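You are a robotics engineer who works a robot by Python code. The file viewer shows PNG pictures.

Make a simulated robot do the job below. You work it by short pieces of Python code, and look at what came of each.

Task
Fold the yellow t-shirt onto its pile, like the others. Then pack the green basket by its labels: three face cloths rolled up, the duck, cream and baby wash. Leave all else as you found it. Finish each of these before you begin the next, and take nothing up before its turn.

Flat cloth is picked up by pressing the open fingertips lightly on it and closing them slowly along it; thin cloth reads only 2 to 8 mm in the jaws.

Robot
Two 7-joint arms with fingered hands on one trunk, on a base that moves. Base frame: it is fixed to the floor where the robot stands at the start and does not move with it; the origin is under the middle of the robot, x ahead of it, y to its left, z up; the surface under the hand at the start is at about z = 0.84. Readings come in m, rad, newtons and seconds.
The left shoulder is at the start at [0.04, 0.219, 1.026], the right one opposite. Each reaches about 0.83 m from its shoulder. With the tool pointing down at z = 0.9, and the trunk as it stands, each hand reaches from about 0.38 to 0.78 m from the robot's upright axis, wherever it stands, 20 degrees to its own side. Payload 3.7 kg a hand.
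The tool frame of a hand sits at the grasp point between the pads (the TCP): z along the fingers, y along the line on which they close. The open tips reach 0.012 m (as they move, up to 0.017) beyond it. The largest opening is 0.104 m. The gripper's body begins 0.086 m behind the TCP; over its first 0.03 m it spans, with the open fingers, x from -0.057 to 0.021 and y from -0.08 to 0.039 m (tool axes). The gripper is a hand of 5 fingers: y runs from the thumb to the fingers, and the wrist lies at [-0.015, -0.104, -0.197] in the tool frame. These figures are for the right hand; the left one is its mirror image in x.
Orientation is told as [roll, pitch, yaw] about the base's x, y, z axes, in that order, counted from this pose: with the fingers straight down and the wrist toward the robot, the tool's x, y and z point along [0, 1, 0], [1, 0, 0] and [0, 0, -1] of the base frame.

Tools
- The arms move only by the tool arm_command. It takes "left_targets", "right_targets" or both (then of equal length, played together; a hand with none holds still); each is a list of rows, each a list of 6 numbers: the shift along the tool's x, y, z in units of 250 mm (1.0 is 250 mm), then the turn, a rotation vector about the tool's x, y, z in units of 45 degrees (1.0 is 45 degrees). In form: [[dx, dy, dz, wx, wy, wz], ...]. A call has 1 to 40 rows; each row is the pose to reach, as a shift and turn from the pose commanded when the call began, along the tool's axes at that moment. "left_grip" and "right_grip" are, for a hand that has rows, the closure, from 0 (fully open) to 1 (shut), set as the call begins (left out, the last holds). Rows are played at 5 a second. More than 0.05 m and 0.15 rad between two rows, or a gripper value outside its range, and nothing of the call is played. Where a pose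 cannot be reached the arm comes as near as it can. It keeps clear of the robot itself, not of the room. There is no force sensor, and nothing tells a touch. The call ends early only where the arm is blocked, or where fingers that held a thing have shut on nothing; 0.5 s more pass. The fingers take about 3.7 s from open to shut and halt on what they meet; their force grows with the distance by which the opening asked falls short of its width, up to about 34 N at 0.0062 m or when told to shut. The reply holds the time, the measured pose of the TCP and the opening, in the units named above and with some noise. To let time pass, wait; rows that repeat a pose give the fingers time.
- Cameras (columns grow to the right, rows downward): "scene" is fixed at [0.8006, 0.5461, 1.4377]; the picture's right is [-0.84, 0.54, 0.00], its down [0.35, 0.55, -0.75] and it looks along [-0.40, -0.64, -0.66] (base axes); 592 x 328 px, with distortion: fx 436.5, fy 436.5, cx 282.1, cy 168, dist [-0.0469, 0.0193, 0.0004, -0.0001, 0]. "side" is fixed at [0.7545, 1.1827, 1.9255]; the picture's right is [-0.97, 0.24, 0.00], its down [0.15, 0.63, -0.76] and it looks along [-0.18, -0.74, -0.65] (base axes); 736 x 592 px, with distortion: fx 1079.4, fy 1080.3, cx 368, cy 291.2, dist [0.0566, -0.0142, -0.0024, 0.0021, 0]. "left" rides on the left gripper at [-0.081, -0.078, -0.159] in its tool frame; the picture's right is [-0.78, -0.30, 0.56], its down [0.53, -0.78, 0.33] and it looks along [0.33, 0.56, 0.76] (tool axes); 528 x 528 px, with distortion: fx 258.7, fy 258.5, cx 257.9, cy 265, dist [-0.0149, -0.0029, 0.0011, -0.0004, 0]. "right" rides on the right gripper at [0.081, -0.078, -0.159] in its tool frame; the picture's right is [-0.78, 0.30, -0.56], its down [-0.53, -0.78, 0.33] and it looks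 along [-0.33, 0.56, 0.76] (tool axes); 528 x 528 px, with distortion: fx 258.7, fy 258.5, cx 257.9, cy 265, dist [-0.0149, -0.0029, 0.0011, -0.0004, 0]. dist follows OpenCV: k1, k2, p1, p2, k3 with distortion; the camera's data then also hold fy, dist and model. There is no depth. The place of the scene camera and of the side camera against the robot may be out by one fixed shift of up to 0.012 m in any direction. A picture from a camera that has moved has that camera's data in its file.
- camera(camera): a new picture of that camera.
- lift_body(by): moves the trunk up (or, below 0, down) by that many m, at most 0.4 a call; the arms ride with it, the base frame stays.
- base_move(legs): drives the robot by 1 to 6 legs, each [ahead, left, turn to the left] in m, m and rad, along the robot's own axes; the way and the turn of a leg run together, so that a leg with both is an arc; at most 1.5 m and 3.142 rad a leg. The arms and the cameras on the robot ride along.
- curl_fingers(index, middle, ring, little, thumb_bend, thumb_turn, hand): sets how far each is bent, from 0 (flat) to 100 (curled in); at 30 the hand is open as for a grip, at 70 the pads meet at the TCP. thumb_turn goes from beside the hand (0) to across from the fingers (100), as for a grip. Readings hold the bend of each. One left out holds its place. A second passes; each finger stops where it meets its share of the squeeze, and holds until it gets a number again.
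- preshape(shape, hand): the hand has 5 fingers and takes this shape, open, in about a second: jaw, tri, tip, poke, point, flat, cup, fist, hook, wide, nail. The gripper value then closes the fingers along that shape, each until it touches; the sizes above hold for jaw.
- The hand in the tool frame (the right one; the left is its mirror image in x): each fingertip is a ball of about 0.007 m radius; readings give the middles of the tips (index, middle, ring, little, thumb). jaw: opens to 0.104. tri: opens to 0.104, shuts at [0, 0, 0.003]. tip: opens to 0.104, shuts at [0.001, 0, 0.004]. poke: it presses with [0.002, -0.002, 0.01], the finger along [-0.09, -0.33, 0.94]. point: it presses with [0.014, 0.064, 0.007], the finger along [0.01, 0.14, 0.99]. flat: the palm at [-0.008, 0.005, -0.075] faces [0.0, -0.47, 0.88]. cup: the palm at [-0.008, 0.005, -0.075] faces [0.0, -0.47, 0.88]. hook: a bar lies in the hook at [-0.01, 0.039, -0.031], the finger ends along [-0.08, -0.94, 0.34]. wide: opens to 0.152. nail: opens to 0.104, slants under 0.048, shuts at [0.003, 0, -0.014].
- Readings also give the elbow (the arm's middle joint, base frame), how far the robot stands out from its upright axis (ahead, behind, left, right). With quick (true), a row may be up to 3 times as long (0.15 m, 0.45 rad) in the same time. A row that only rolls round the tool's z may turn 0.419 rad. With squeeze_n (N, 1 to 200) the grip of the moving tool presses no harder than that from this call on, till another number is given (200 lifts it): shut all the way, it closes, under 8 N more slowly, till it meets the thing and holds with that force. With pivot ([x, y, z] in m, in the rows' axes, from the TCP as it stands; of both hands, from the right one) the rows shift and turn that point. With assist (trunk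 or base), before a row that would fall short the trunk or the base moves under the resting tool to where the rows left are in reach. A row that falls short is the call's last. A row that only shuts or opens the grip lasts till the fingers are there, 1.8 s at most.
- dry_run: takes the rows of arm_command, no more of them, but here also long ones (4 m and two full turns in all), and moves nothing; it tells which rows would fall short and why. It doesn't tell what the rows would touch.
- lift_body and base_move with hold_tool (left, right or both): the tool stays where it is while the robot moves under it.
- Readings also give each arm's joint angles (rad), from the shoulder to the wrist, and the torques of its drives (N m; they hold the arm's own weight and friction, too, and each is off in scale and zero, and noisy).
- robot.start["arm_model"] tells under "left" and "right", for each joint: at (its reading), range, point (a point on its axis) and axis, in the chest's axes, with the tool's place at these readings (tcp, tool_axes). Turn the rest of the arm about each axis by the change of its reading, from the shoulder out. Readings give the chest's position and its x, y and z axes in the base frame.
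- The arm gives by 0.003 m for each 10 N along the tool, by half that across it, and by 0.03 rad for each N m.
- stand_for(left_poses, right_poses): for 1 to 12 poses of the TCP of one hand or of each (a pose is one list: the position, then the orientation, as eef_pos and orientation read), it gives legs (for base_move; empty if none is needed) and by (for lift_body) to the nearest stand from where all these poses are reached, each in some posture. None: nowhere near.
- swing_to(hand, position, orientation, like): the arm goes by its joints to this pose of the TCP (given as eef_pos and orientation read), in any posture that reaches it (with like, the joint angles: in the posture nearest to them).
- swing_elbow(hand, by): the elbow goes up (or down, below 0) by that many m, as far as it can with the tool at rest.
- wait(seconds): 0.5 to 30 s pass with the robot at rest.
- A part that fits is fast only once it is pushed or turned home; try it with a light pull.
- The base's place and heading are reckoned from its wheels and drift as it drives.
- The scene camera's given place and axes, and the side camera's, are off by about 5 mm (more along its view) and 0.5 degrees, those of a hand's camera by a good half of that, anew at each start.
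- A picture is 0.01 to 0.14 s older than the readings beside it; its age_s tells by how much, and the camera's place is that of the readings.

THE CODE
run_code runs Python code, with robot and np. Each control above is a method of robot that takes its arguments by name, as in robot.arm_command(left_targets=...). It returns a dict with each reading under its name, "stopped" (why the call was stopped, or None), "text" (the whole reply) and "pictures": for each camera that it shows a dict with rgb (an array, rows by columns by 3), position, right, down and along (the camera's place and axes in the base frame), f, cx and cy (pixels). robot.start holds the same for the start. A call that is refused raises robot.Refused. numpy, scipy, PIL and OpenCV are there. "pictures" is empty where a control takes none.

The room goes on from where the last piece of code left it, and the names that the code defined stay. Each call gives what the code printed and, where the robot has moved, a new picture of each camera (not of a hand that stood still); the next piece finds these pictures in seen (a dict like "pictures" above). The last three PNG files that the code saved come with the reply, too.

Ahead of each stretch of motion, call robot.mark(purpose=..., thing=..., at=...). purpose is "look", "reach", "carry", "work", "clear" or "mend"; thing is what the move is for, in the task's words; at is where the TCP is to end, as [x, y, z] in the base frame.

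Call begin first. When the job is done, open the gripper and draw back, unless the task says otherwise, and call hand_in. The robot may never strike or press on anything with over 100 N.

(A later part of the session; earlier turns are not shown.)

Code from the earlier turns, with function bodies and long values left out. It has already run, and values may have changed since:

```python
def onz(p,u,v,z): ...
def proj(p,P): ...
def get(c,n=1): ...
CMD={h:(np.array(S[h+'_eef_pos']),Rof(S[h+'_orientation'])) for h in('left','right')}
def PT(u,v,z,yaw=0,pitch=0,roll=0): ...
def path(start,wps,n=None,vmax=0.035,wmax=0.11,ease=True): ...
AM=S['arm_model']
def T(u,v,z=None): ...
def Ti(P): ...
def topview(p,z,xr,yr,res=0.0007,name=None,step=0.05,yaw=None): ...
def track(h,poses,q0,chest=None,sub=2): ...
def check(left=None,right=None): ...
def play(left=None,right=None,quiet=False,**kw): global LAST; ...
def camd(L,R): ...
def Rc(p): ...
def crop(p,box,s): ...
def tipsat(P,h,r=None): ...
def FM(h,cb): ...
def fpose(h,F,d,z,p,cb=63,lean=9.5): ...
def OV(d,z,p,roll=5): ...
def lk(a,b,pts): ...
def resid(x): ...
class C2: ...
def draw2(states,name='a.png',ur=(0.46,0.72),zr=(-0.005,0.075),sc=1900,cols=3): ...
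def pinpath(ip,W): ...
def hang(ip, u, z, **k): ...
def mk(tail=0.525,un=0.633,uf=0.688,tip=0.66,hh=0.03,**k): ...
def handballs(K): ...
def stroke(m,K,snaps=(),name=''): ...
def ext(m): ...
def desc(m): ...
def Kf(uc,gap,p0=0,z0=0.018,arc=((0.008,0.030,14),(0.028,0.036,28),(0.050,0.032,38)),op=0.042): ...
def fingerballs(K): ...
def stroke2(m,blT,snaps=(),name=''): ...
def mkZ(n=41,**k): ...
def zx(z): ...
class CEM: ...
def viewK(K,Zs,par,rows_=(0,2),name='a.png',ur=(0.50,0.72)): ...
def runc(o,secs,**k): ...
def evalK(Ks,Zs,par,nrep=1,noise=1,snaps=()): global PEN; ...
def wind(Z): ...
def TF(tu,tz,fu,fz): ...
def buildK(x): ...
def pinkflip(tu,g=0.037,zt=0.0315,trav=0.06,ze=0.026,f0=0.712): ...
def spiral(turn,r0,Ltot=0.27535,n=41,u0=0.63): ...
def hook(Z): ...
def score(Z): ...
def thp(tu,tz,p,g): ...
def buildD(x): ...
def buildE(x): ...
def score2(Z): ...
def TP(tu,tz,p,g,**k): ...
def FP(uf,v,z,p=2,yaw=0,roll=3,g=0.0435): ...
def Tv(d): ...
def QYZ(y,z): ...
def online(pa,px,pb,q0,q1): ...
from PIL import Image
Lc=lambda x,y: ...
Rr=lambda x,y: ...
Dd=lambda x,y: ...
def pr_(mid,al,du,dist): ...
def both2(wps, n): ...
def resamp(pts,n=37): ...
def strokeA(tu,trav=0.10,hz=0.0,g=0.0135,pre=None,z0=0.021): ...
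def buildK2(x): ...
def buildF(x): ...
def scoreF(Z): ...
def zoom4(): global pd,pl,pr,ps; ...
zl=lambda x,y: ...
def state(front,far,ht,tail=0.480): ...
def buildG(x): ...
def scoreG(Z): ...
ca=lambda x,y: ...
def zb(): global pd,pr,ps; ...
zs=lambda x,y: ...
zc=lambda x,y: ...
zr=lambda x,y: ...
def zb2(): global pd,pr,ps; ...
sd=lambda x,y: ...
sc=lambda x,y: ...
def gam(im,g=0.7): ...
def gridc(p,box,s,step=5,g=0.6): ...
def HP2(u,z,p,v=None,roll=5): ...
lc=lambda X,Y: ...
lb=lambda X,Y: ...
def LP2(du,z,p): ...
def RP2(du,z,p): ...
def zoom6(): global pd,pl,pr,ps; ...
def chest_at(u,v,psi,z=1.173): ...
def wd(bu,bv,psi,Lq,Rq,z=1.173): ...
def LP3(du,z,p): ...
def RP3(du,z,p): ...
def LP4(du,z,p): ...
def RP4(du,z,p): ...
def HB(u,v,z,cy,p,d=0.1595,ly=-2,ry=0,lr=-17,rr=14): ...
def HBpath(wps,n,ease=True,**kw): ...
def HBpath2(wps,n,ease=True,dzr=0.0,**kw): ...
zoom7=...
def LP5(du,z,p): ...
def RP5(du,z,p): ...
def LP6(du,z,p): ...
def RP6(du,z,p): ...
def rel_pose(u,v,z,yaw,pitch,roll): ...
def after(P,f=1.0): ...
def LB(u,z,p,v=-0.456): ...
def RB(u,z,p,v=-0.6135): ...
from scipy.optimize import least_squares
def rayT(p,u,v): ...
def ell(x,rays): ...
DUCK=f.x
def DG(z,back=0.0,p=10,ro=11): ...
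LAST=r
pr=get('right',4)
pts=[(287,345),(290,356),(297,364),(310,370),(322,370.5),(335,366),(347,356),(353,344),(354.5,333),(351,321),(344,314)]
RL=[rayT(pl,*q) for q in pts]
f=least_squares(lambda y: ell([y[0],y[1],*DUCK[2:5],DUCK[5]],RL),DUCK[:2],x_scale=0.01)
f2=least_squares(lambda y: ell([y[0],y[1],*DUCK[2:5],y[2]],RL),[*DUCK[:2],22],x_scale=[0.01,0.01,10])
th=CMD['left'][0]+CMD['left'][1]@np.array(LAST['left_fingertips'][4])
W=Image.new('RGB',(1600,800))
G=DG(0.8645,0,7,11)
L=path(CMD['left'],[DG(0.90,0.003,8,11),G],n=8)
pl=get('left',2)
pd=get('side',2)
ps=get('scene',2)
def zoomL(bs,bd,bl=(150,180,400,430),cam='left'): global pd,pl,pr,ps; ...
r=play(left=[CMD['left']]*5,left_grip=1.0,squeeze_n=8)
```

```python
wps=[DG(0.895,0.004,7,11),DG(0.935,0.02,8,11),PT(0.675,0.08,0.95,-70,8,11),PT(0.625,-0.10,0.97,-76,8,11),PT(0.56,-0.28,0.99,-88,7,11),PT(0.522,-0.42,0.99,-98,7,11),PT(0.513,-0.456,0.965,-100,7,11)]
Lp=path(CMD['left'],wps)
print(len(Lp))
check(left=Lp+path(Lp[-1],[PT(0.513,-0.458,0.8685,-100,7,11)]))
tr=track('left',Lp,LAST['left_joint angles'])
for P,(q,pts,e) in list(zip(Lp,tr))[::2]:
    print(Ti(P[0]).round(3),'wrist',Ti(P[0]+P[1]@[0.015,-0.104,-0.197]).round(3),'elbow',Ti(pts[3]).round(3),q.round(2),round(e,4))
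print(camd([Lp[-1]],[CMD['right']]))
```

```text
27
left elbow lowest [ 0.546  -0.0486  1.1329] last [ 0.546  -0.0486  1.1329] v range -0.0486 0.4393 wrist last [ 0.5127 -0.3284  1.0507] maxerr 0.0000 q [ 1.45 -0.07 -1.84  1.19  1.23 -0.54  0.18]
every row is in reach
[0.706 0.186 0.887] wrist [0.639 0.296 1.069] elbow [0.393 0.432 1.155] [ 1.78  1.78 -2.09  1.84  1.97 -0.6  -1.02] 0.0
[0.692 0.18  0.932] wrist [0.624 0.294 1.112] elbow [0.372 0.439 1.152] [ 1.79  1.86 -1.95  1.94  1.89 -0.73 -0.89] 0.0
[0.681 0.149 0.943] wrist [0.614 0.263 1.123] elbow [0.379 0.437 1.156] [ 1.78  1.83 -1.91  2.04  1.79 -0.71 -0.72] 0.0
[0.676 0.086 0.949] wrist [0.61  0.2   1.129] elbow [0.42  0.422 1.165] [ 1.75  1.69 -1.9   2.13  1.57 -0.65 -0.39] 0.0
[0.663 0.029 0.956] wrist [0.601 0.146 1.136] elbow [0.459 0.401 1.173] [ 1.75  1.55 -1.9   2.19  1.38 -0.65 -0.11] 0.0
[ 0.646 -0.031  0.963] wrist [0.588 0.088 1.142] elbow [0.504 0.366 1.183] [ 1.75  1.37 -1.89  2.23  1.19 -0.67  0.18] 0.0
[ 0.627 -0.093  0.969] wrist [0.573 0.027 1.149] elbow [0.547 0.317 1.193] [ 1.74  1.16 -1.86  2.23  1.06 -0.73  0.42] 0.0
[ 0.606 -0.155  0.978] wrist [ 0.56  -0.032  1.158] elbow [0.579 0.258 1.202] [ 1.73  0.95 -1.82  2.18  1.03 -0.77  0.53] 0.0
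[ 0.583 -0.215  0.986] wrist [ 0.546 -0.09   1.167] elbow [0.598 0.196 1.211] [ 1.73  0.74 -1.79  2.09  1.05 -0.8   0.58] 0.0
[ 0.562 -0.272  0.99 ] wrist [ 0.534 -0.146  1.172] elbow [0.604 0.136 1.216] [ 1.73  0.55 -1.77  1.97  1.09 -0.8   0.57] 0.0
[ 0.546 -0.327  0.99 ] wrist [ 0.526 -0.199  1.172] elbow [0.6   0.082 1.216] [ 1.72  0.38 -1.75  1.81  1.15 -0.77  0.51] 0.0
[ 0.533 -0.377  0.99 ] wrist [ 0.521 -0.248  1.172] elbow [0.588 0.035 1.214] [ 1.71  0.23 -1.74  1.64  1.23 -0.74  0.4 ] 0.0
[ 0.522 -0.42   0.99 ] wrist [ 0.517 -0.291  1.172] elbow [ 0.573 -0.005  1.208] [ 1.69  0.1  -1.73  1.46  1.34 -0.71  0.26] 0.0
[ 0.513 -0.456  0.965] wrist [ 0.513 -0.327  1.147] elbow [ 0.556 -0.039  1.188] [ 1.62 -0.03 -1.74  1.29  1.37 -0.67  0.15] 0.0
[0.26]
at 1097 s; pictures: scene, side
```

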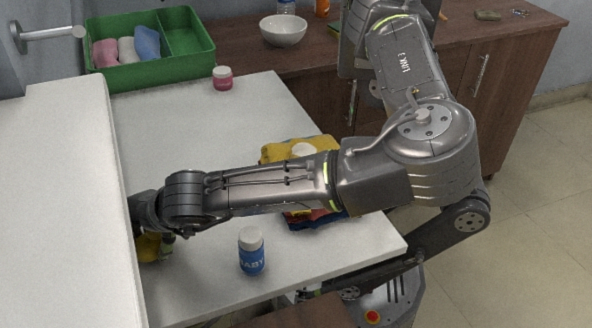

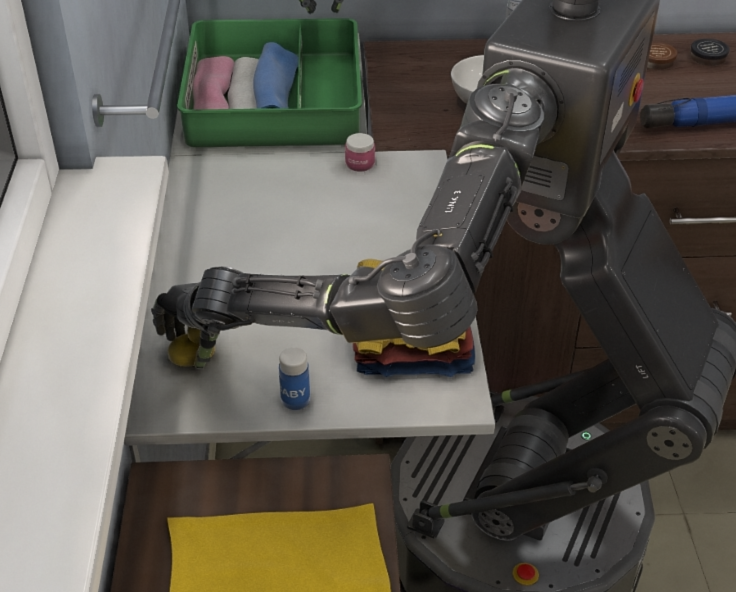

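```python
robot.mark(purpose='carry',thing='duck',at=list(map(float,T(0.513,-0.458,0.8685))))
r=play(left=Lp)
zoom7((95,10,245,111),(185,10,385,170))
```

```text
left T [ 0.5141 -0.4558  0.9642] err [ 0.0011  0.0002 -0.0008] ang [-0.1 -0.3  0. ] w 0.0422 elbow [ 0.5583 -0.0351  1.1869] 
   q [1.621, -0.014, -1.726, 1.316, 1.342, -0.684, 0.169] tau [10.1, 1.26, 8.05, -0.25, -0.23, 0.81, -0.25] 
   idx [-0.006, 0.0273, 0.0042] [ 0.5043 -0.4823  0.9623] th [0.0004, -0.0305, 0.0028] [ 0.5203 -0.4265  0.9578] [54.0, 54.0, 58.0, 59.0, 55.0, 100.0]
at 1104 s; pictures: scene, left, side, a.png
```

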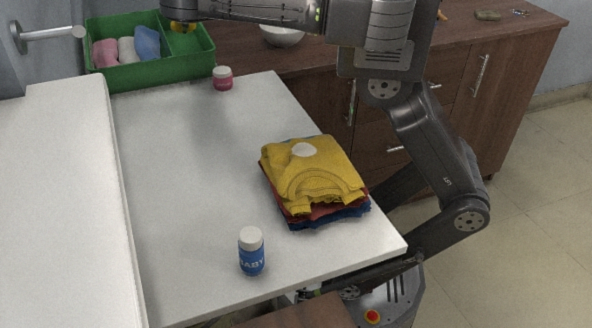

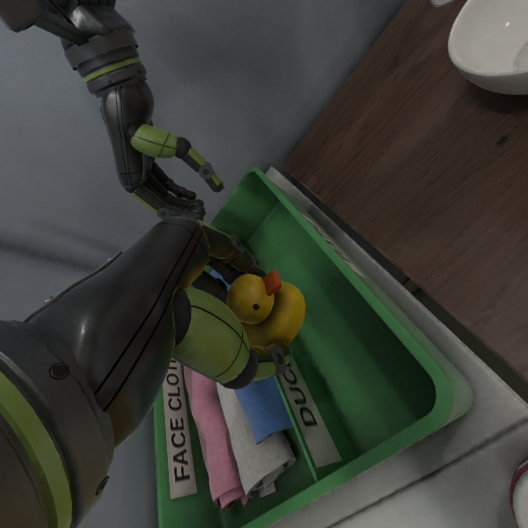

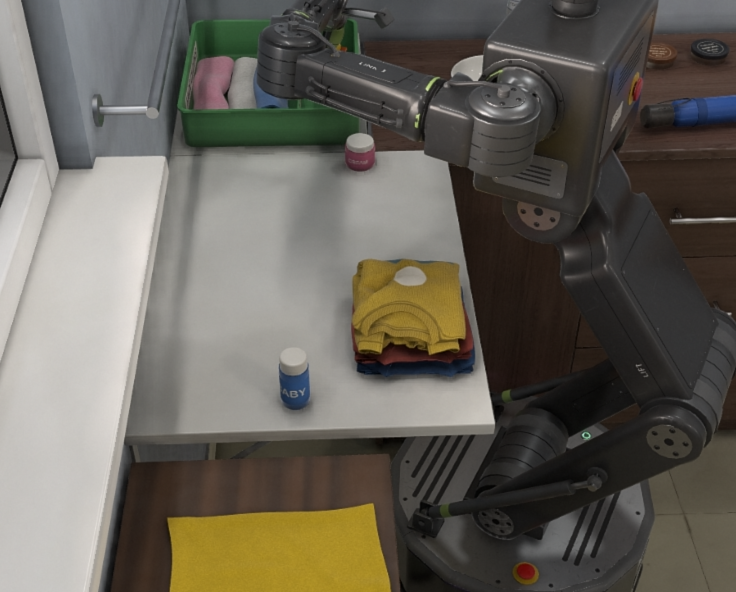

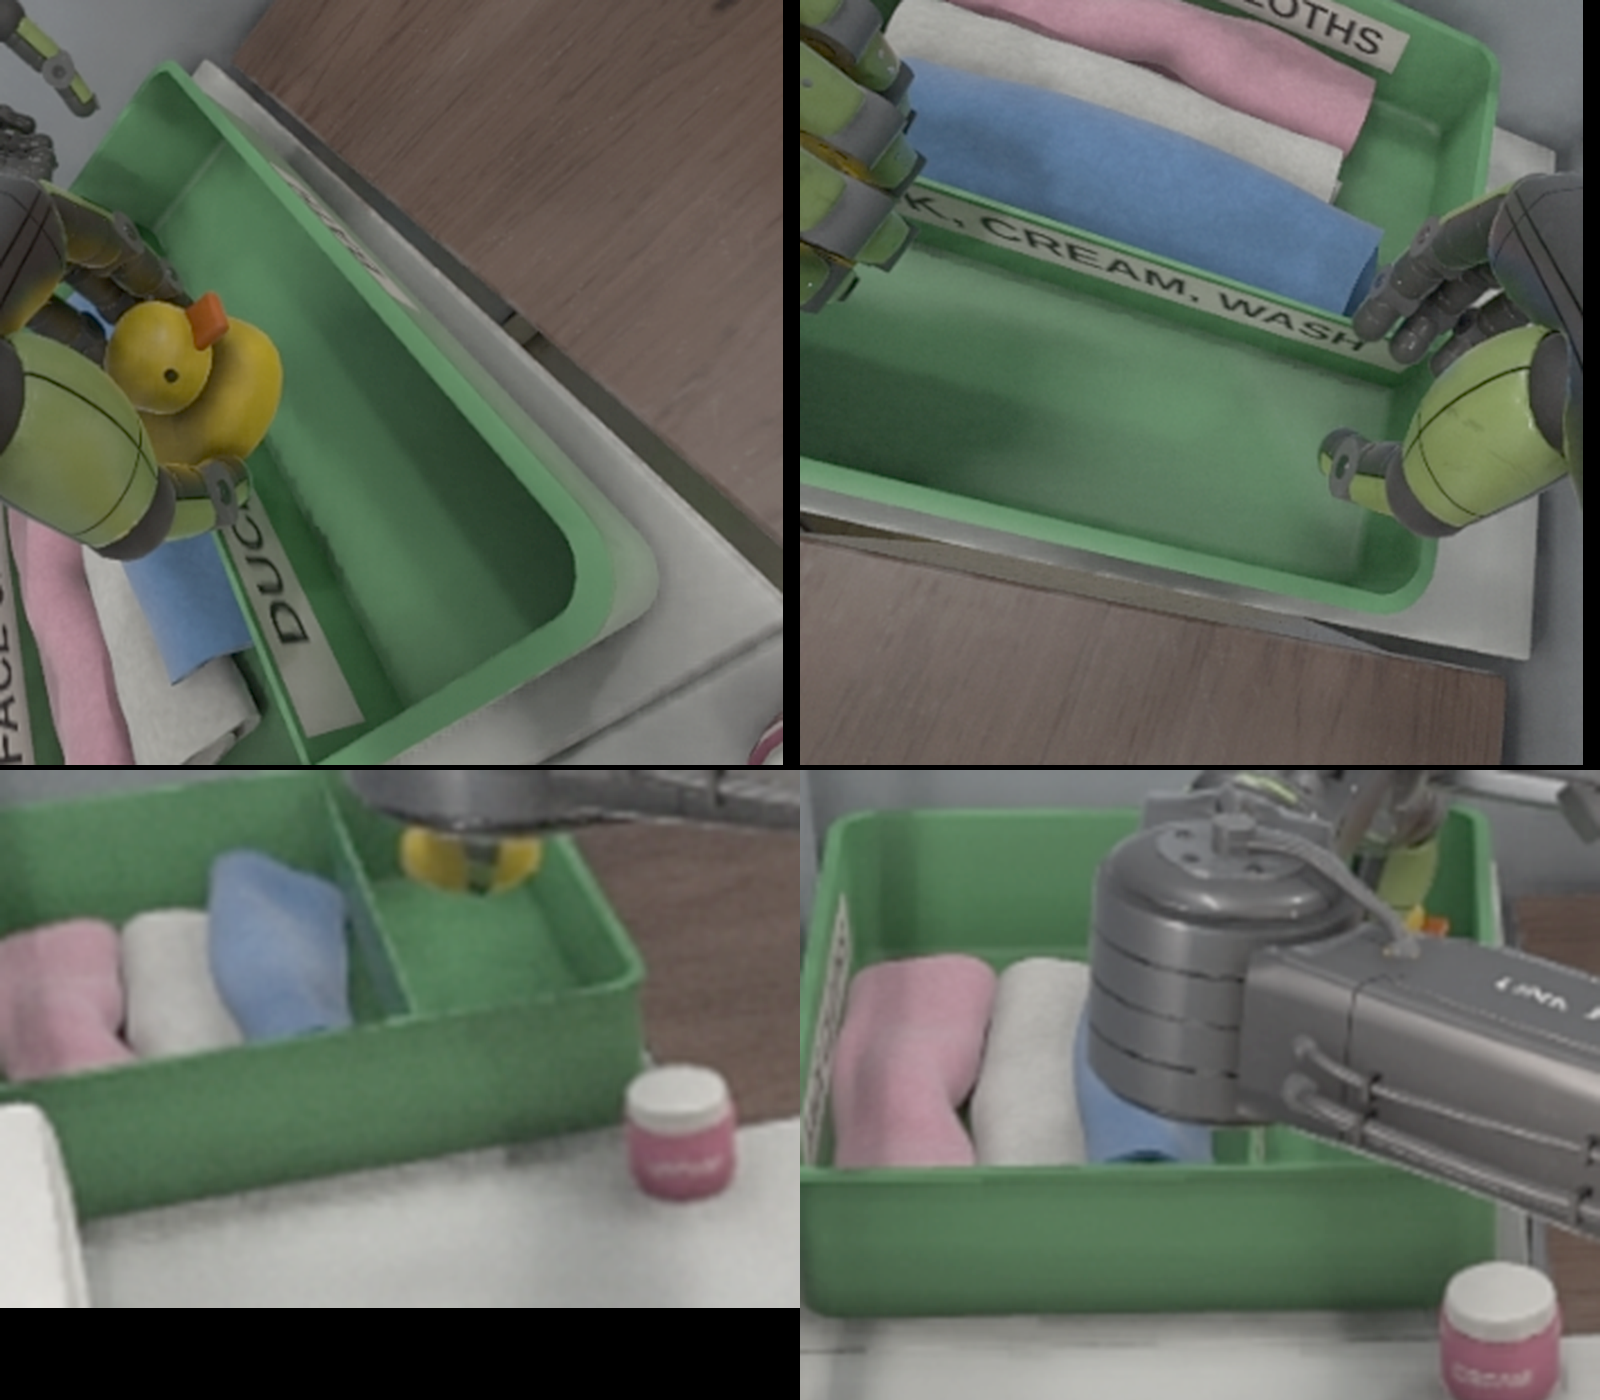

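```python
a=topview(pl,0.92,(0.42,0.64),(-0.72,-0.30),res=0.0004,step=0.02)
b=topview(pl,0.905,(0.42,0.64),(-0.72,-0.30),res=0.0004,step=0.02)
W=Image.new('RGB',(a.width,a.height*2)); W.paste(a,(0,0)); W.paste(b,(0,a.height)); gam(W,0.7).save('a.png')
print(tipsat(PT(0.513,-0.458,0.8675,-100,7,11),'left').round(3))
```

```text
[[ 0.503 -0.484  0.866]
 [ 0.518 -0.488  0.868]
 [ 0.535 -0.484  0.876]
 [ 0.548 -0.486  0.89 ]
 [ 0.519 -0.429  0.861]]
at 1104 s; pictures: a.png
```

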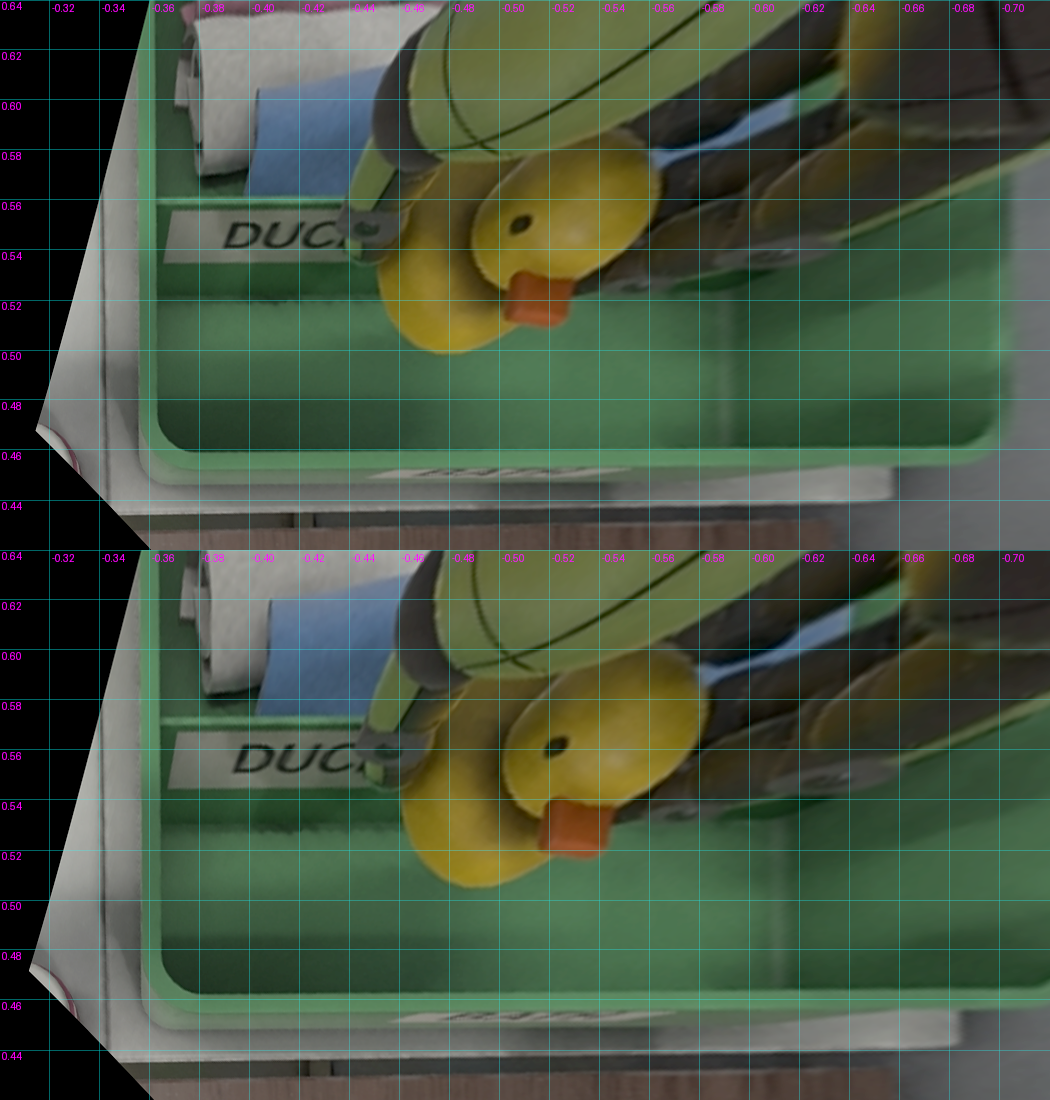

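```python
Lp=path(CMD['left'],[PT(0.513,-0.459,0.8685,-100,7,11)],n=8)
r=play(left=Lp)
zoom7((95,10,245,111),(185,10,385,170))
```

```text
left T [ 0.5144 -0.4588  0.8676] err [ 0.0014  0.0002 -0.0009] ang [-0.1 -0.3  0.1] w 0.0422 elbow [ 0.5456 -0.0377  1.099 ] 
   q [1.335, -0.04, -1.651, 1.211, 1.098, -0.663, 0.108] tau [10.05, -2.51, 7.75, 1.21, -0.16, 0.82, -0.3] 
   idx [-0.006, 0.0273, 0.0042] [ 0.5046 -0.4853  0.8657] th [0.0004, -0.0305, 0.0028] [ 0.5205 -0.4295  0.8612] [54.0, 54.0, 58.0, 59.0, 55.0, 100.0]
at 1106 s; pictures: scene, left, side, a.png
```

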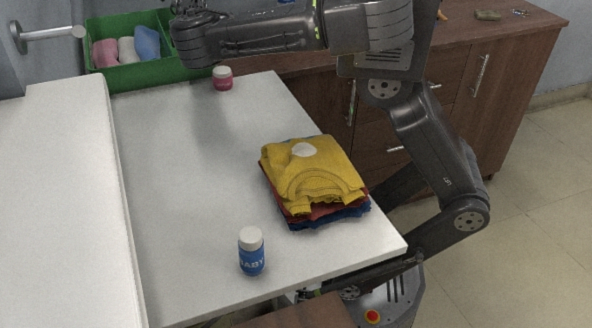

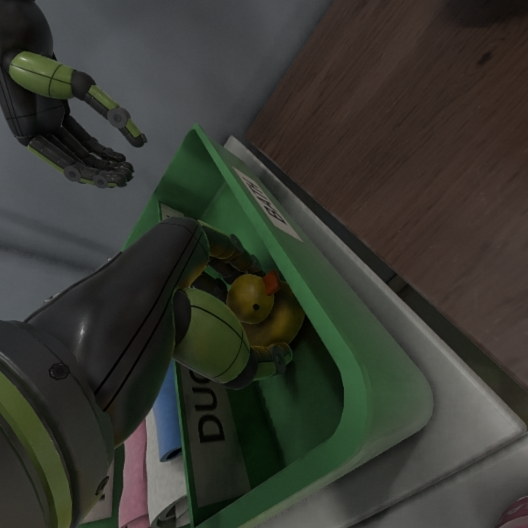

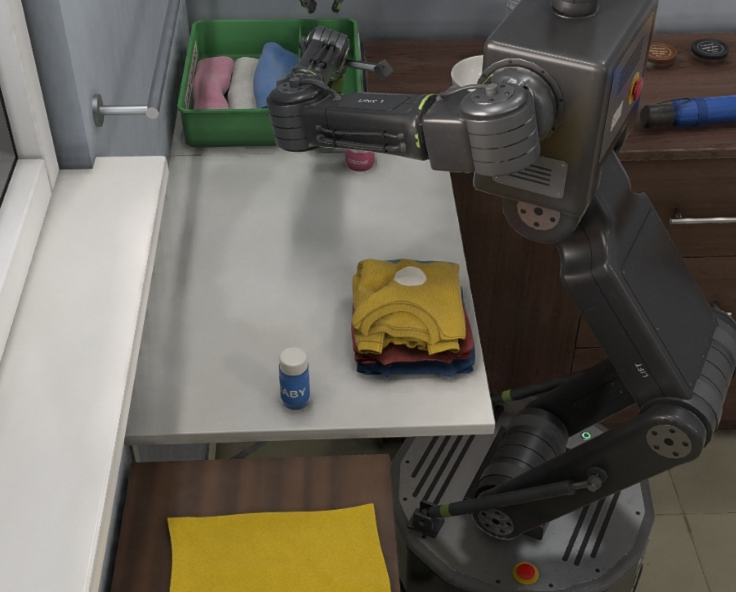

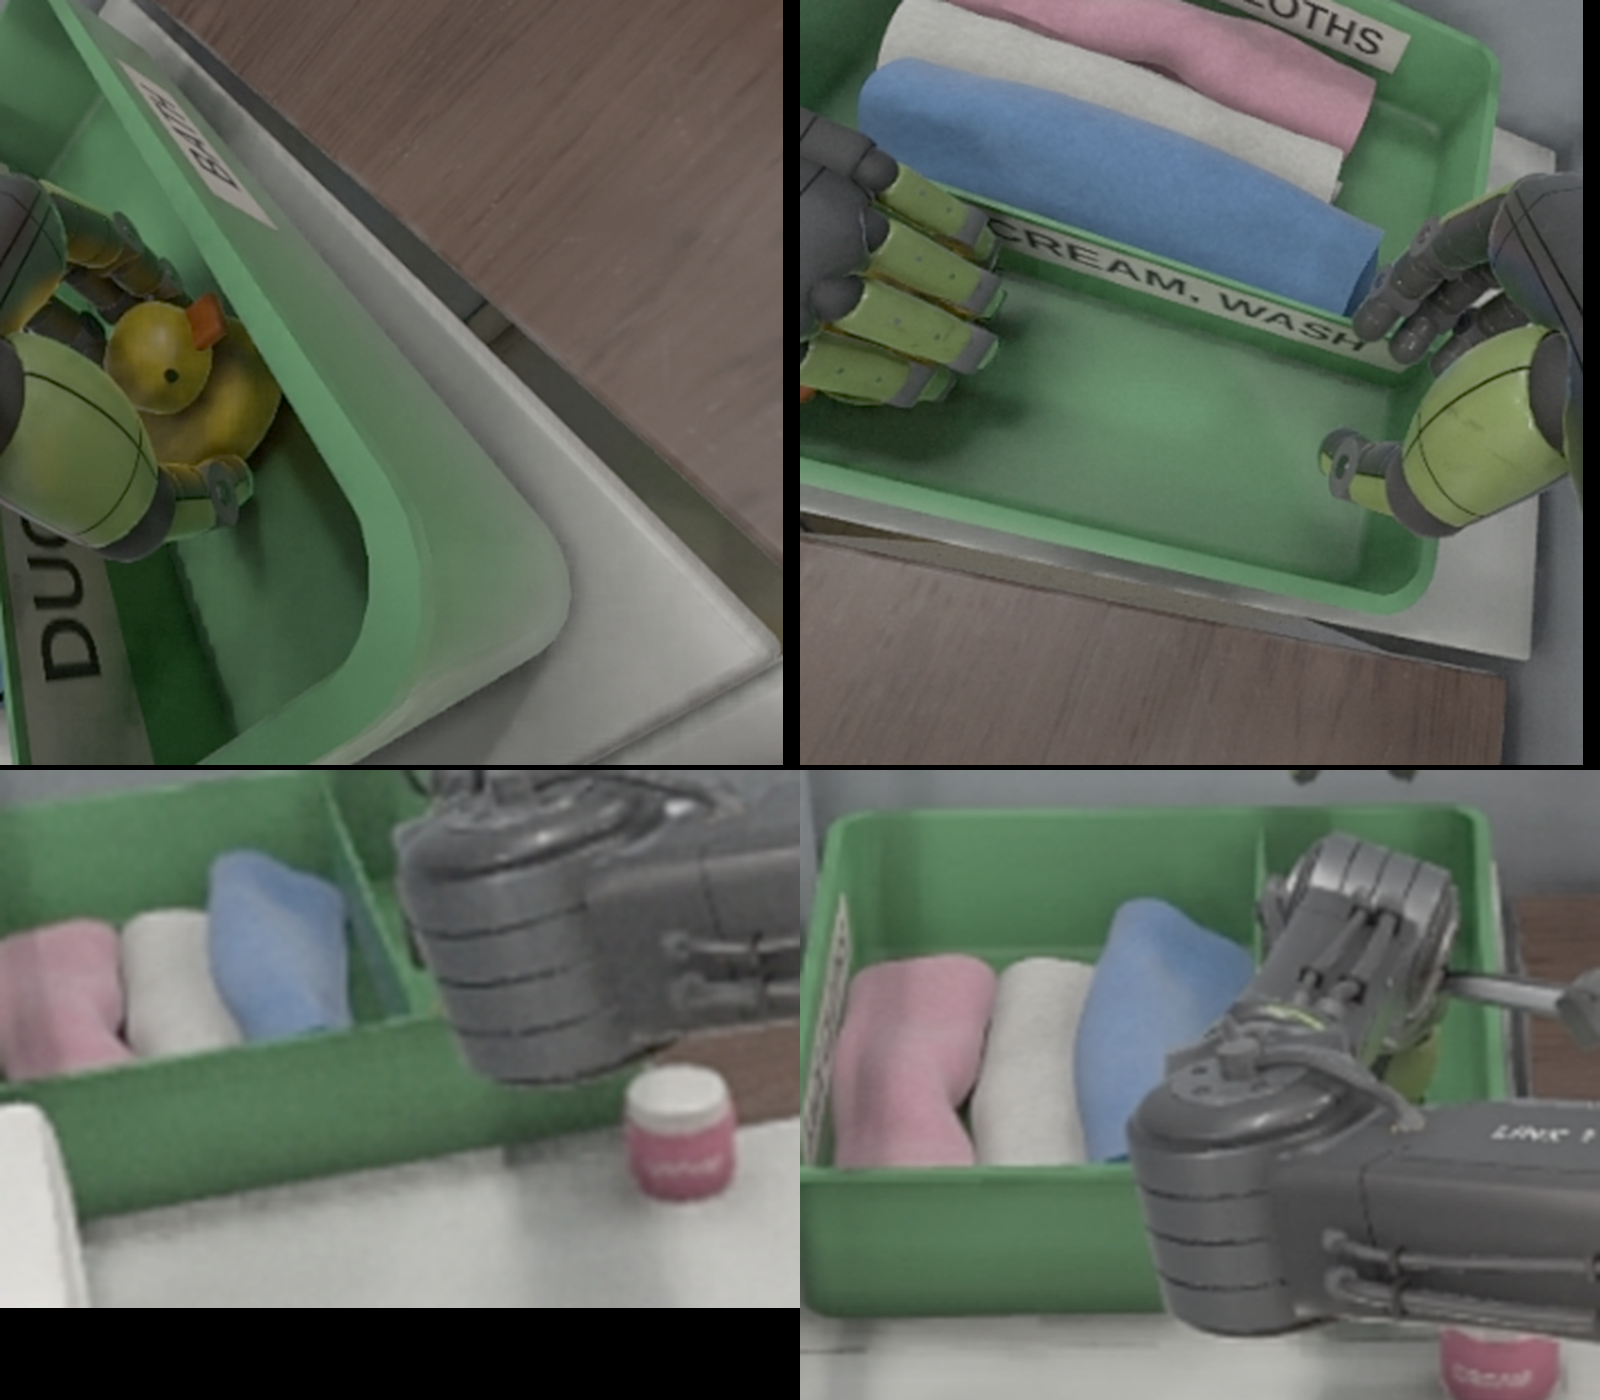

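```python
P=PT(0.513,-0.459,0.8665,-100,7,11)
r=play(left=[P],quiet=True)
robot.mark(purpose='clear',thing='duck',at=list(map(float,T(0.513,-0.455,0.975))))
r=play(left=[P]*3,left_grip=0.40)
zoom7((95,10,245,111),(185,10,385,170))
```

```text
left T [ 0.5141 -0.459   0.8662] err [ 0.0011  0.     -0.0003] ang [-0.1 -0.3  0.1] w 0.0625 elbow [ 0.5456 -0.0375  1.0982] 
   q [1.332, -0.04, -1.653, 1.208, 1.098, -0.66, 0.105] tau [10.31, -1.62, 7.69, 1.48, -0.14, 0.71, -0.25] 
   idx [-0.0064, 0.038, 0.0039] [ 0.5021 -0.4958  0.8658] th [-0.0006, -0.0404, 0.0031] [ 0.521  -0.4199  0.8581] [46.0, 46.0, 46.0, 46.0, 46.0, 100.0]
at 1108 s; pictures: scene, left, side, a.png
```

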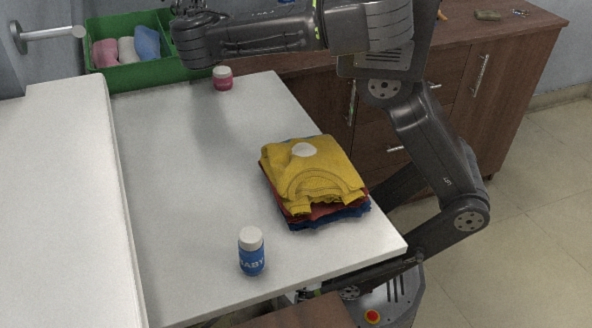

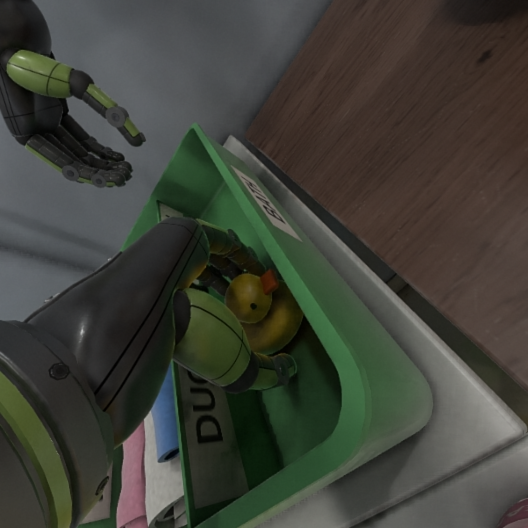

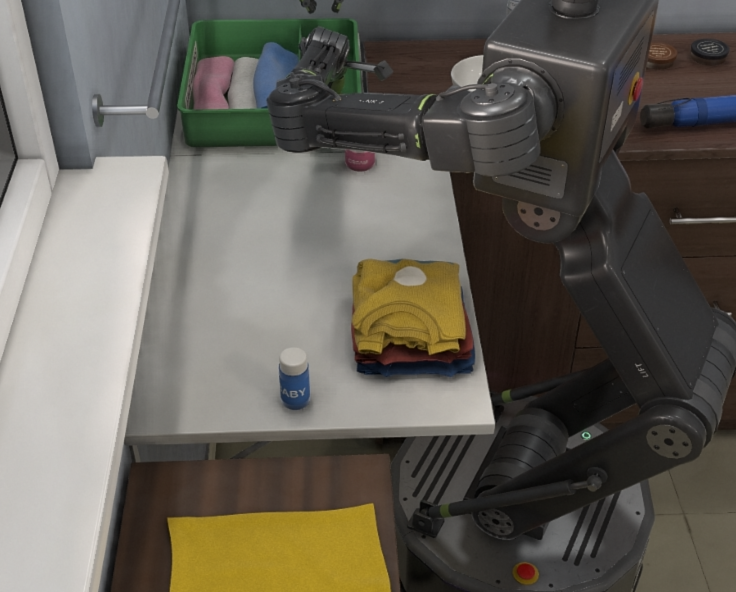

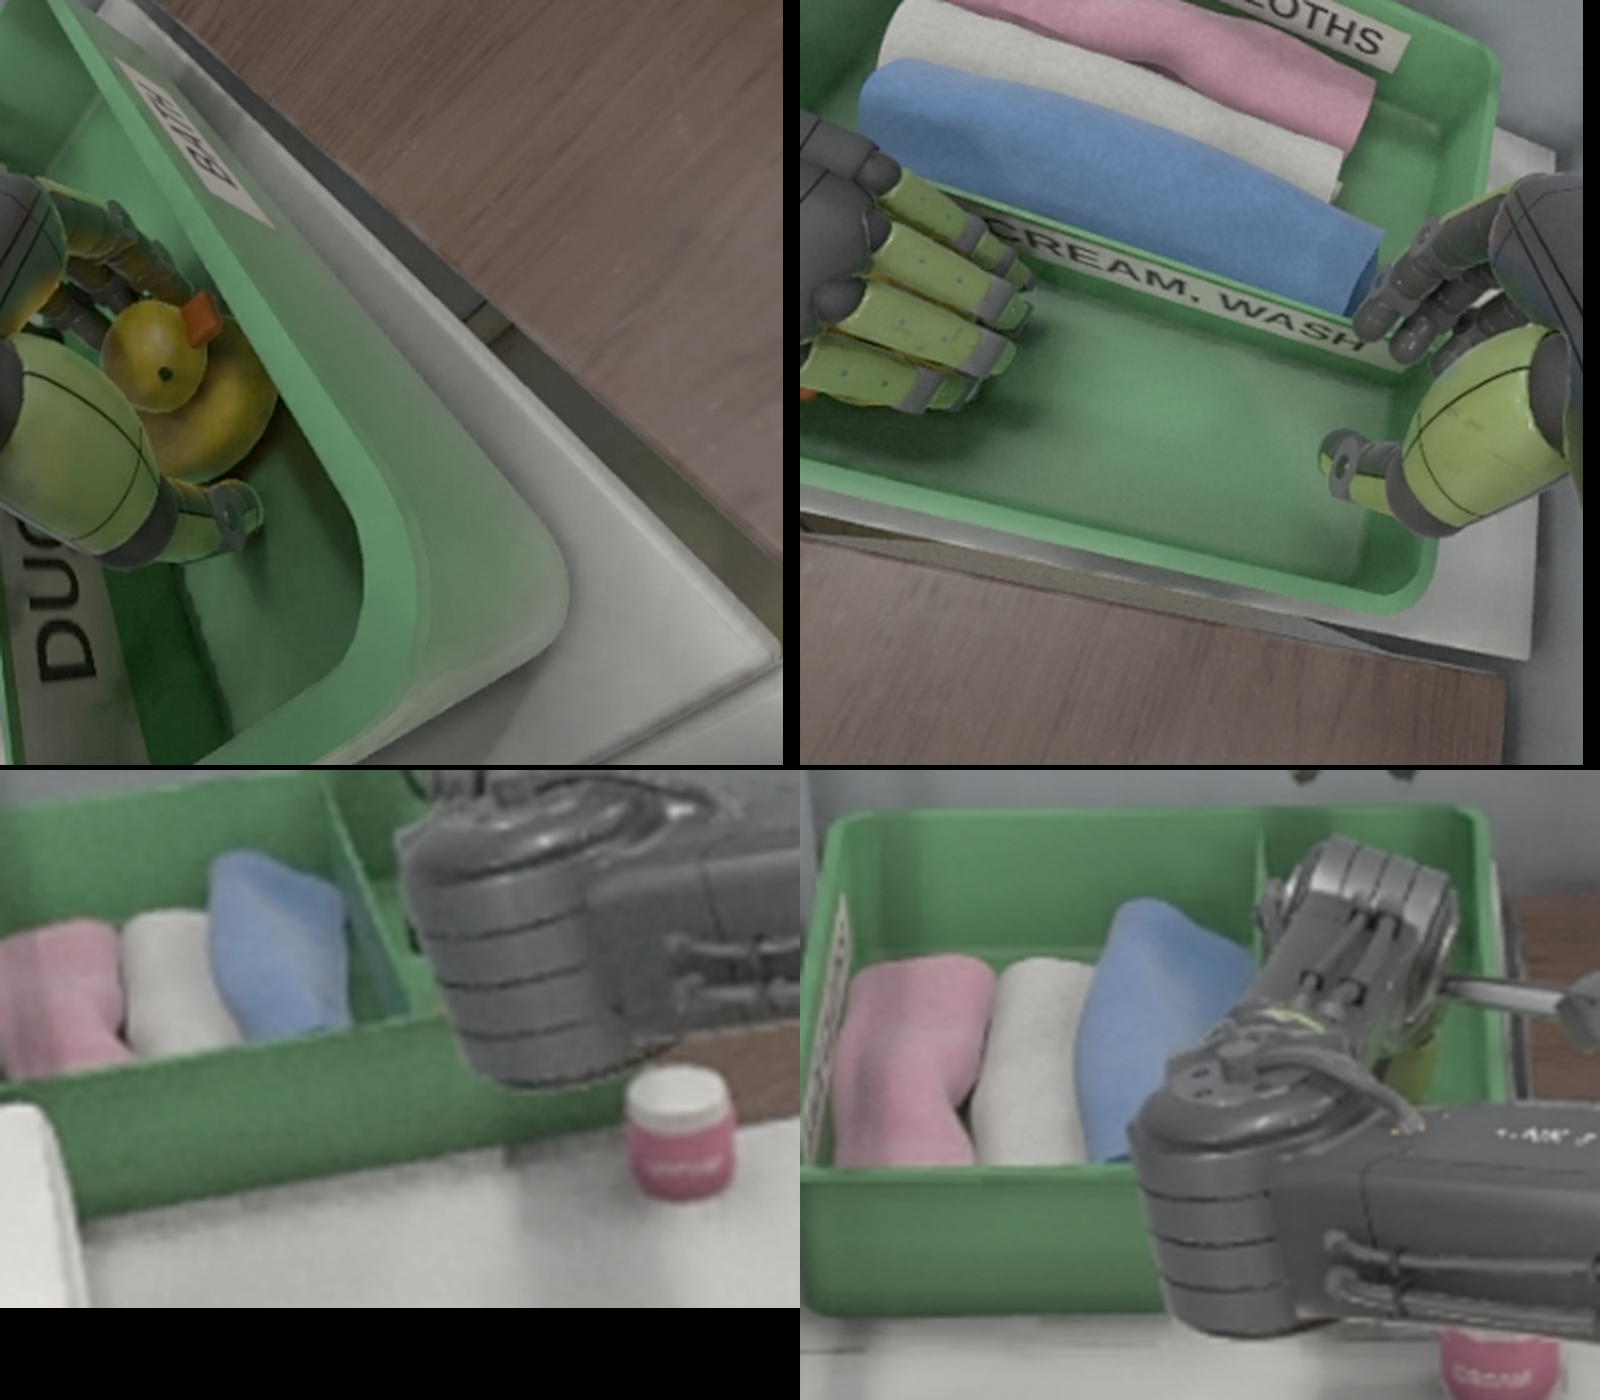

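```python
ps=get('scene',4); pd=get('side',4)
W=Image.new('RGB',(1400,700)); W.paste(gridc(ps,(205,58,240,98),16) if False else crop(ps,(203,58,243,98),17),(0,0)); W.paste(crop(seen['side'] if False else pd,(335,128,385,178),14),(700,0)); W.save('a.png')
import inspect
q0=LAST['right_joint angles']
for gy,py,p,ro in [(25,-65,10,-8),(25,-55,10,-8),(30,-65,10,0),(30,-60,15,0),(30,-75,10,0)]:
    wps=[PT(0.49,-0.48,0.99,5,p,ro),PT(0.452,-0.325,0.96,gy,p,ro),PT(0.454,-0.305,0.87,gy,p,ro),PT(0.454,-0.305,0.975,gy,p,ro),PT(0.485,-0.47,0.99,(gy+py)/2,p,ro),PT(0.515,-0.615,0.97,py,p,ro),PT(0.515,-0.615,0.874,py,p,ro)]
    Rp=path(CMD['right'],wps); print(gy,py,p,ro,len(Rp)); check(right=Rp)
```

```text
25 -65 10 -8 41
right elbow lowest [ 0.1193 -0.5598  1.0767] last [ 0.1844 -0.5485  1.0878] v range -0.5759 -0.5485 wrist last [ 0.4685 -0.4853  1.0502] maxerr 0.0000 q [ 1.19  0.79 -1.41  1.56  0.47 -1.5   1.47]
right hand would fall short: row 6, 7, 8, 9, 10, 11, 12, 13 (row 6: the arm would meet the other arm; short by 0.048 m and 0.087 rad; another posture of the arm reaches the last pose; with assist the robot looks for a place from which the rows are in reach)
25 -55 10 -8 39
right elbow lowest [ 0.1194 -0.5596  1.0759] last [ 0.1626 -0.5561  1.0913] v range -0.5759 -0.5561 wrist last [ 0.4467 -0.4953  1.0502] maxerr 0.0000 q [ 1.18  0.86 -1.41  1.62  0.47 -1.35  1.35]
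right hand would fall short: row 10, 11, 12, 13, 14, 15, 16, 17, 18, 19, 20, 21, 22, 23, 24 (row 10: the arm would meet the other arm; short by 0.018 m and 0.035 rad; another posture of the arm reaches the last pose; with assist the robot looks for a place from which the rows are in reach)
30 -65 10 0 42
right elbow lowest [ 0.1111 -0.5634  1.0858] last [ 0.1586 -0.5562  1.0881] v range -0.5756 -0.5562 wrist last [ 0.4435 -0.497   1.05  ] maxerr 0.0000 q [ 1.16  0.87 -1.39  1.63  0.47 -1.37  1.54]
right hand would fall short: row 6, 7, 8, 9, 10, 11, 12, 13 (row 6: the arm would meet the other arm; short by 0.043 m and 0.087 rad; another posture of the arm reaches the last pose; with assist the robot looks for a place from which the rows are in reach)
30 -60 15 0 41
right elbow lowest [ 0.1427 -0.5562  1.0765] last [ 0.1427 -0.5562  1.0765] v range -0.5754 -0.5562 wrist last [ 0.4261 -0.4908  1.0374] maxerr 0.0000 q [ 1.08  0.9  -1.33  1.69  0.34 -1.32  1.52]
right hand would fall short: row 6, 7, 8, 9, 10, 11, 12, 13 (row 6: the arm would meet the other arm; short by 0.043 m and 0.087 rad; another posture of the arm reaches the last pose; with assist the robot looks for a place from which the rows are in reach)
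30 -75 10 0 44
right elbow lowest [ 0.1804 -0.5488  1.0843] last [ 0.1804 -0.5488  1.0843] v range -0.5756 -0.5488 wrist last [ 0.4651 -0.4863  1.05  ] maxerr 0.0000 q [ 1.17  0.79 -1.38  1.57  0.47 -1.52  1.66]
right hand would fall short: row 6, 7, 8, 9, 10, 11, 12, 13 (row 6: the arm would meet the other arm; short by 0.041 m and 0.087 rad; another posture of the arm reaches the last pose; with assist the robot looks for a place from which the rows are in reach)
at 1108 s; pictures: scene, side, a.png
```

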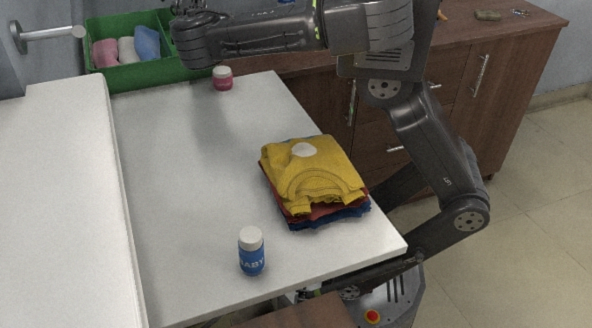

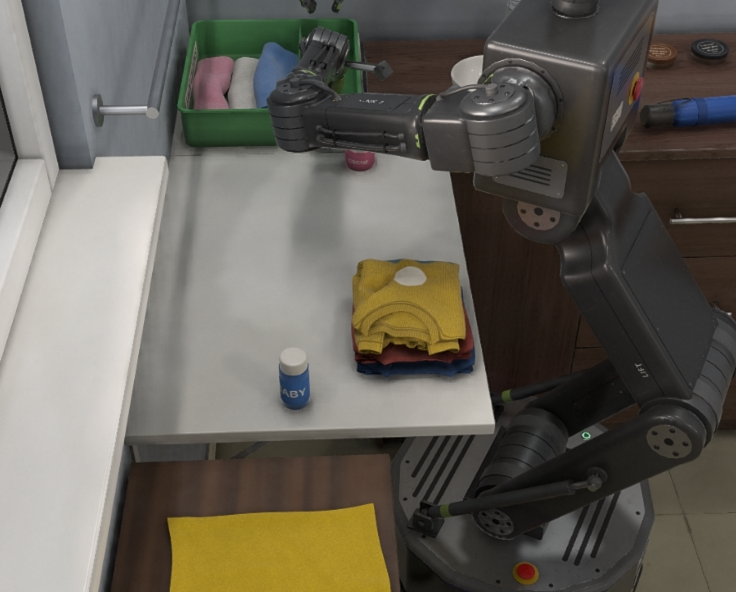

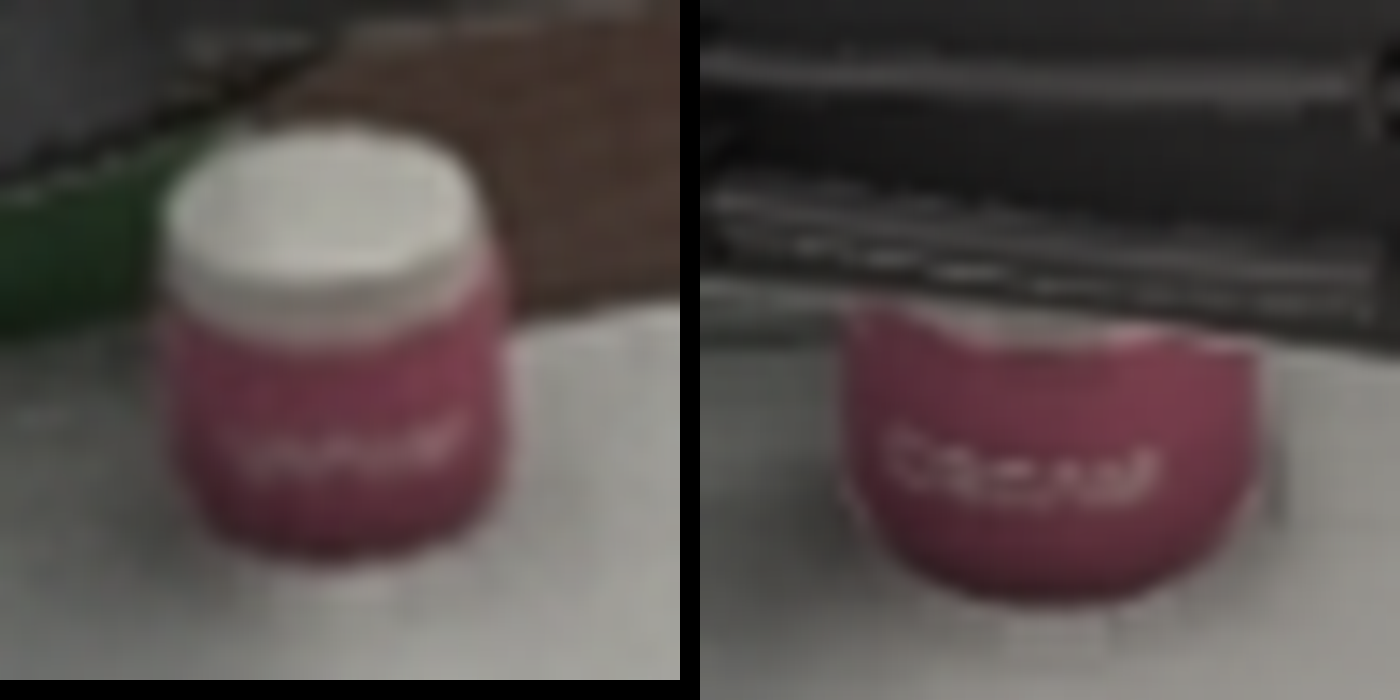

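```python
print(np.array(AM['right']['range']).T, np.array(AM['left']['range']).T)
wl=[PT(0.513,-0.458,0.93,-100,7,11),PT(0.515,-0.43,0.975,-98,7,11),PT(0.54,-0.25,0.995,-88,9,10),PT(0.565,0.05,1.0,-72,12,8),PT(0.56,0.25,0.99,-62,13,8)]
Lp=path(CMD['left'],wl); print(len(Lp))
tr=track('left',Lp,LAST['left_joint angles'])
for P,(q,pts,e) in list(zip(Lp,tr))[::3]+[(Lp[-1],tr[-1])]:
    print(Ti(P[0]).round(3),'wrist',Ti(P[0]+P[1]@[0.015,-0.104,-0.197]).round(3),'elbow',Ti(pts[3]).round(3),q.round(2),round(e,4))
wr=[PT(0.49,-0.50,0.985,5,9,2),PT(0.455,-0.37,0.975,20,10,-5),PT(0.449,-0.315,0.945,25,10,-6)]
Rp=path(CMD['right'],wr); print(len(Rp))
Rp=[CMD['right']]*(len(Lp)-len(Rp))+Rp
print(camd(Lp,Rp))
check(Lp,Rp)
for p,ro in [(13,8),(10,8),(16,8)]:
    check(left=path(CMD['left'],[PT(0.513,-0.458,0.99,-100,p,ro),PT(0.513,-0.54,1.0,-100,p,ro),PT(0.513,-0.54,0.912,-100,p,ro)]))
```

```text
[[-1.15192 -0.40143 -2.56563  0.03491 -2.86234 -2.00713 -3.00197]
 [ 2.96706  2.56563  2.56563  2.51327  2.86234  2.00713  3.00197]] [[-1.15192 -0.40143 -2.56563  0.03491 -2.86234 -2.00713 -3.00197]
 [ 2.96706  2.56563  2.56563  2.51327  2.86234  2.00713  3.00197]]
29
[ 0.513 -0.459  0.89 ] wrist [ 0.513 -0.33   1.072] elbow [ 0.55  -0.041  1.11 ] [ 1.37 -0.03 -1.63  1.24  1.13 -0.69  0.1 ] 0.0
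[ 0.514 -0.448  0.958] wrist [ 0.511 -0.318  1.14 ] elbow [ 0.563 -0.029  1.148] [ 1.49  0.02 -1.57  1.36  1.19 -0.81  0.16] 0.0
[ 0.52  -0.388  0.984] wrist [ 0.51  -0.258  1.165] elbow [0.589 0.025 1.164] [ 1.53  0.21 -1.55  1.64  1.11 -0.88  0.35] 0.0
[ 0.534 -0.296  0.993] wrist [ 0.515 -0.164  1.172] elbow [0.606 0.115 1.166] [ 1.54  0.5  -1.54  1.98  1.04 -0.94  0.5 ] 0.0
[ 0.546 -0.199  0.996] wrist [ 0.516 -0.066  1.173] elbow [0.594 0.218 1.166] [ 1.52  0.83 -1.52  2.25  1.01 -0.94  0.55] 0.0
[ 0.556 -0.1    0.999] wrist [0.516 0.033 1.173] elbow [0.538 0.326 1.17 ] [ 1.52  1.22 -1.52  2.45  1.08 -0.86  0.46] 0.0
[ 0.563 -0.004  1.   ] wrist [0.513 0.128 1.172] elbow [0.434 0.412 1.177] [ 1.51  1.64 -1.53  2.51  1.31 -0.72  0.14] 0.0057
[0.565 0.082 1.   ] wrist [0.505 0.213 1.17 ] elbow [0.325 0.445 1.184] [ 1.5   2.   -1.55  2.5   1.69 -0.66 -0.35] 0.0
[0.564 0.159 0.996] wrist [0.495 0.286 1.166] elbow [0.248 0.444 1.176] [ 1.57  2.25 -1.61  2.4   1.98 -0.75 -0.76] 0.0
[0.561 0.228 0.992] wrist [0.484 0.352 1.161] elbow [0.202 0.434 1.16 ] [ 1.64  2.39 -1.65  2.26  2.12 -0.89 -1.  ] 0.0
[0.56 0.25 0.99] wrist [0.48  0.373 1.159] elbow [0.193 0.431 1.155] [ 1.66  2.43 -1.65  2.21  2.15 -0.93 -1.06] 0.0
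13
[0.29 0.28 0.27 0.27 0.28 0.3  0.32 0.34 0.37 0.4  0.43 0.46 0.49 0.52
 0.55 0.58 0.59 0.59 0.59 0.59 0.58 0.58 0.57 0.57 0.57 0.57 0.57 0.57
 0.58]
left elbow lowest [ 0.5496 -0.0406  1.1103] last [0.1927 0.4313 1.1554] v range -0.0406 0.4467 wrist last [0.4803 0.3732 1.1587] maxerr 0.0058 q [ 1.66  2.43 -1.65  2.21  2.15 -0.93 -1.06]
right elbow lowest [ 0.1099 -0.5702  1.1138] last [ 0.1099 -0.5702  1.1138] v range -0.5754 -0.5677 wrist last [ 0.3222 -0.3678  1.1215] maxerr 0.0000 q [ 1.21  1.04 -1.39  2.38  0.88 -0.91  0.52]
left hand would fall short: row 19, 20 (row 19: joint 4 at its end (1 is at the shoulder); short by 0.021 m and 0.017 rad; another posture of the arm reaches the last pose; with assist the robot looks for a place from which the rows are in reach)
left elbow lowest [ 0.4948 -0.1032  1.1069] last [ 0.4948 -0.1032  1.1069] v range -0.1032 -0.0233 wrist last [ 0.5261 -0.3939  1.0807] maxerr 0.0000 q [ 1.34 -0.29 -1.5   0.75  1.41 -0.62 -0.3 ]
every row is in reach
left elbow lowest [ 0.4853 -0.113   1.1131] last [ 0.4853 -0.113   1.1131] v range -0.113 -0.0315 wrist last [ 0.5245 -0.4028  1.0882] maxerr 0.0000 q [ 1.36 -0.34 -1.49  0.68  1.44 -0.68 -0.33]
every row is in reach
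left elbow lowest [ 0.5024 -0.0943  1.1008] last [ 0.5024 -0.0943  1.1008] v range -0.0943 -0.0151 wrist last [ 0.5276 -0.3854  1.0729] maxerr 0.0000 q [ 1.32 -0.25 -1.5   0.81  1.39 -0.56 -0.27]
every row is in reach
at 1108 s; pictures: scene, side
```

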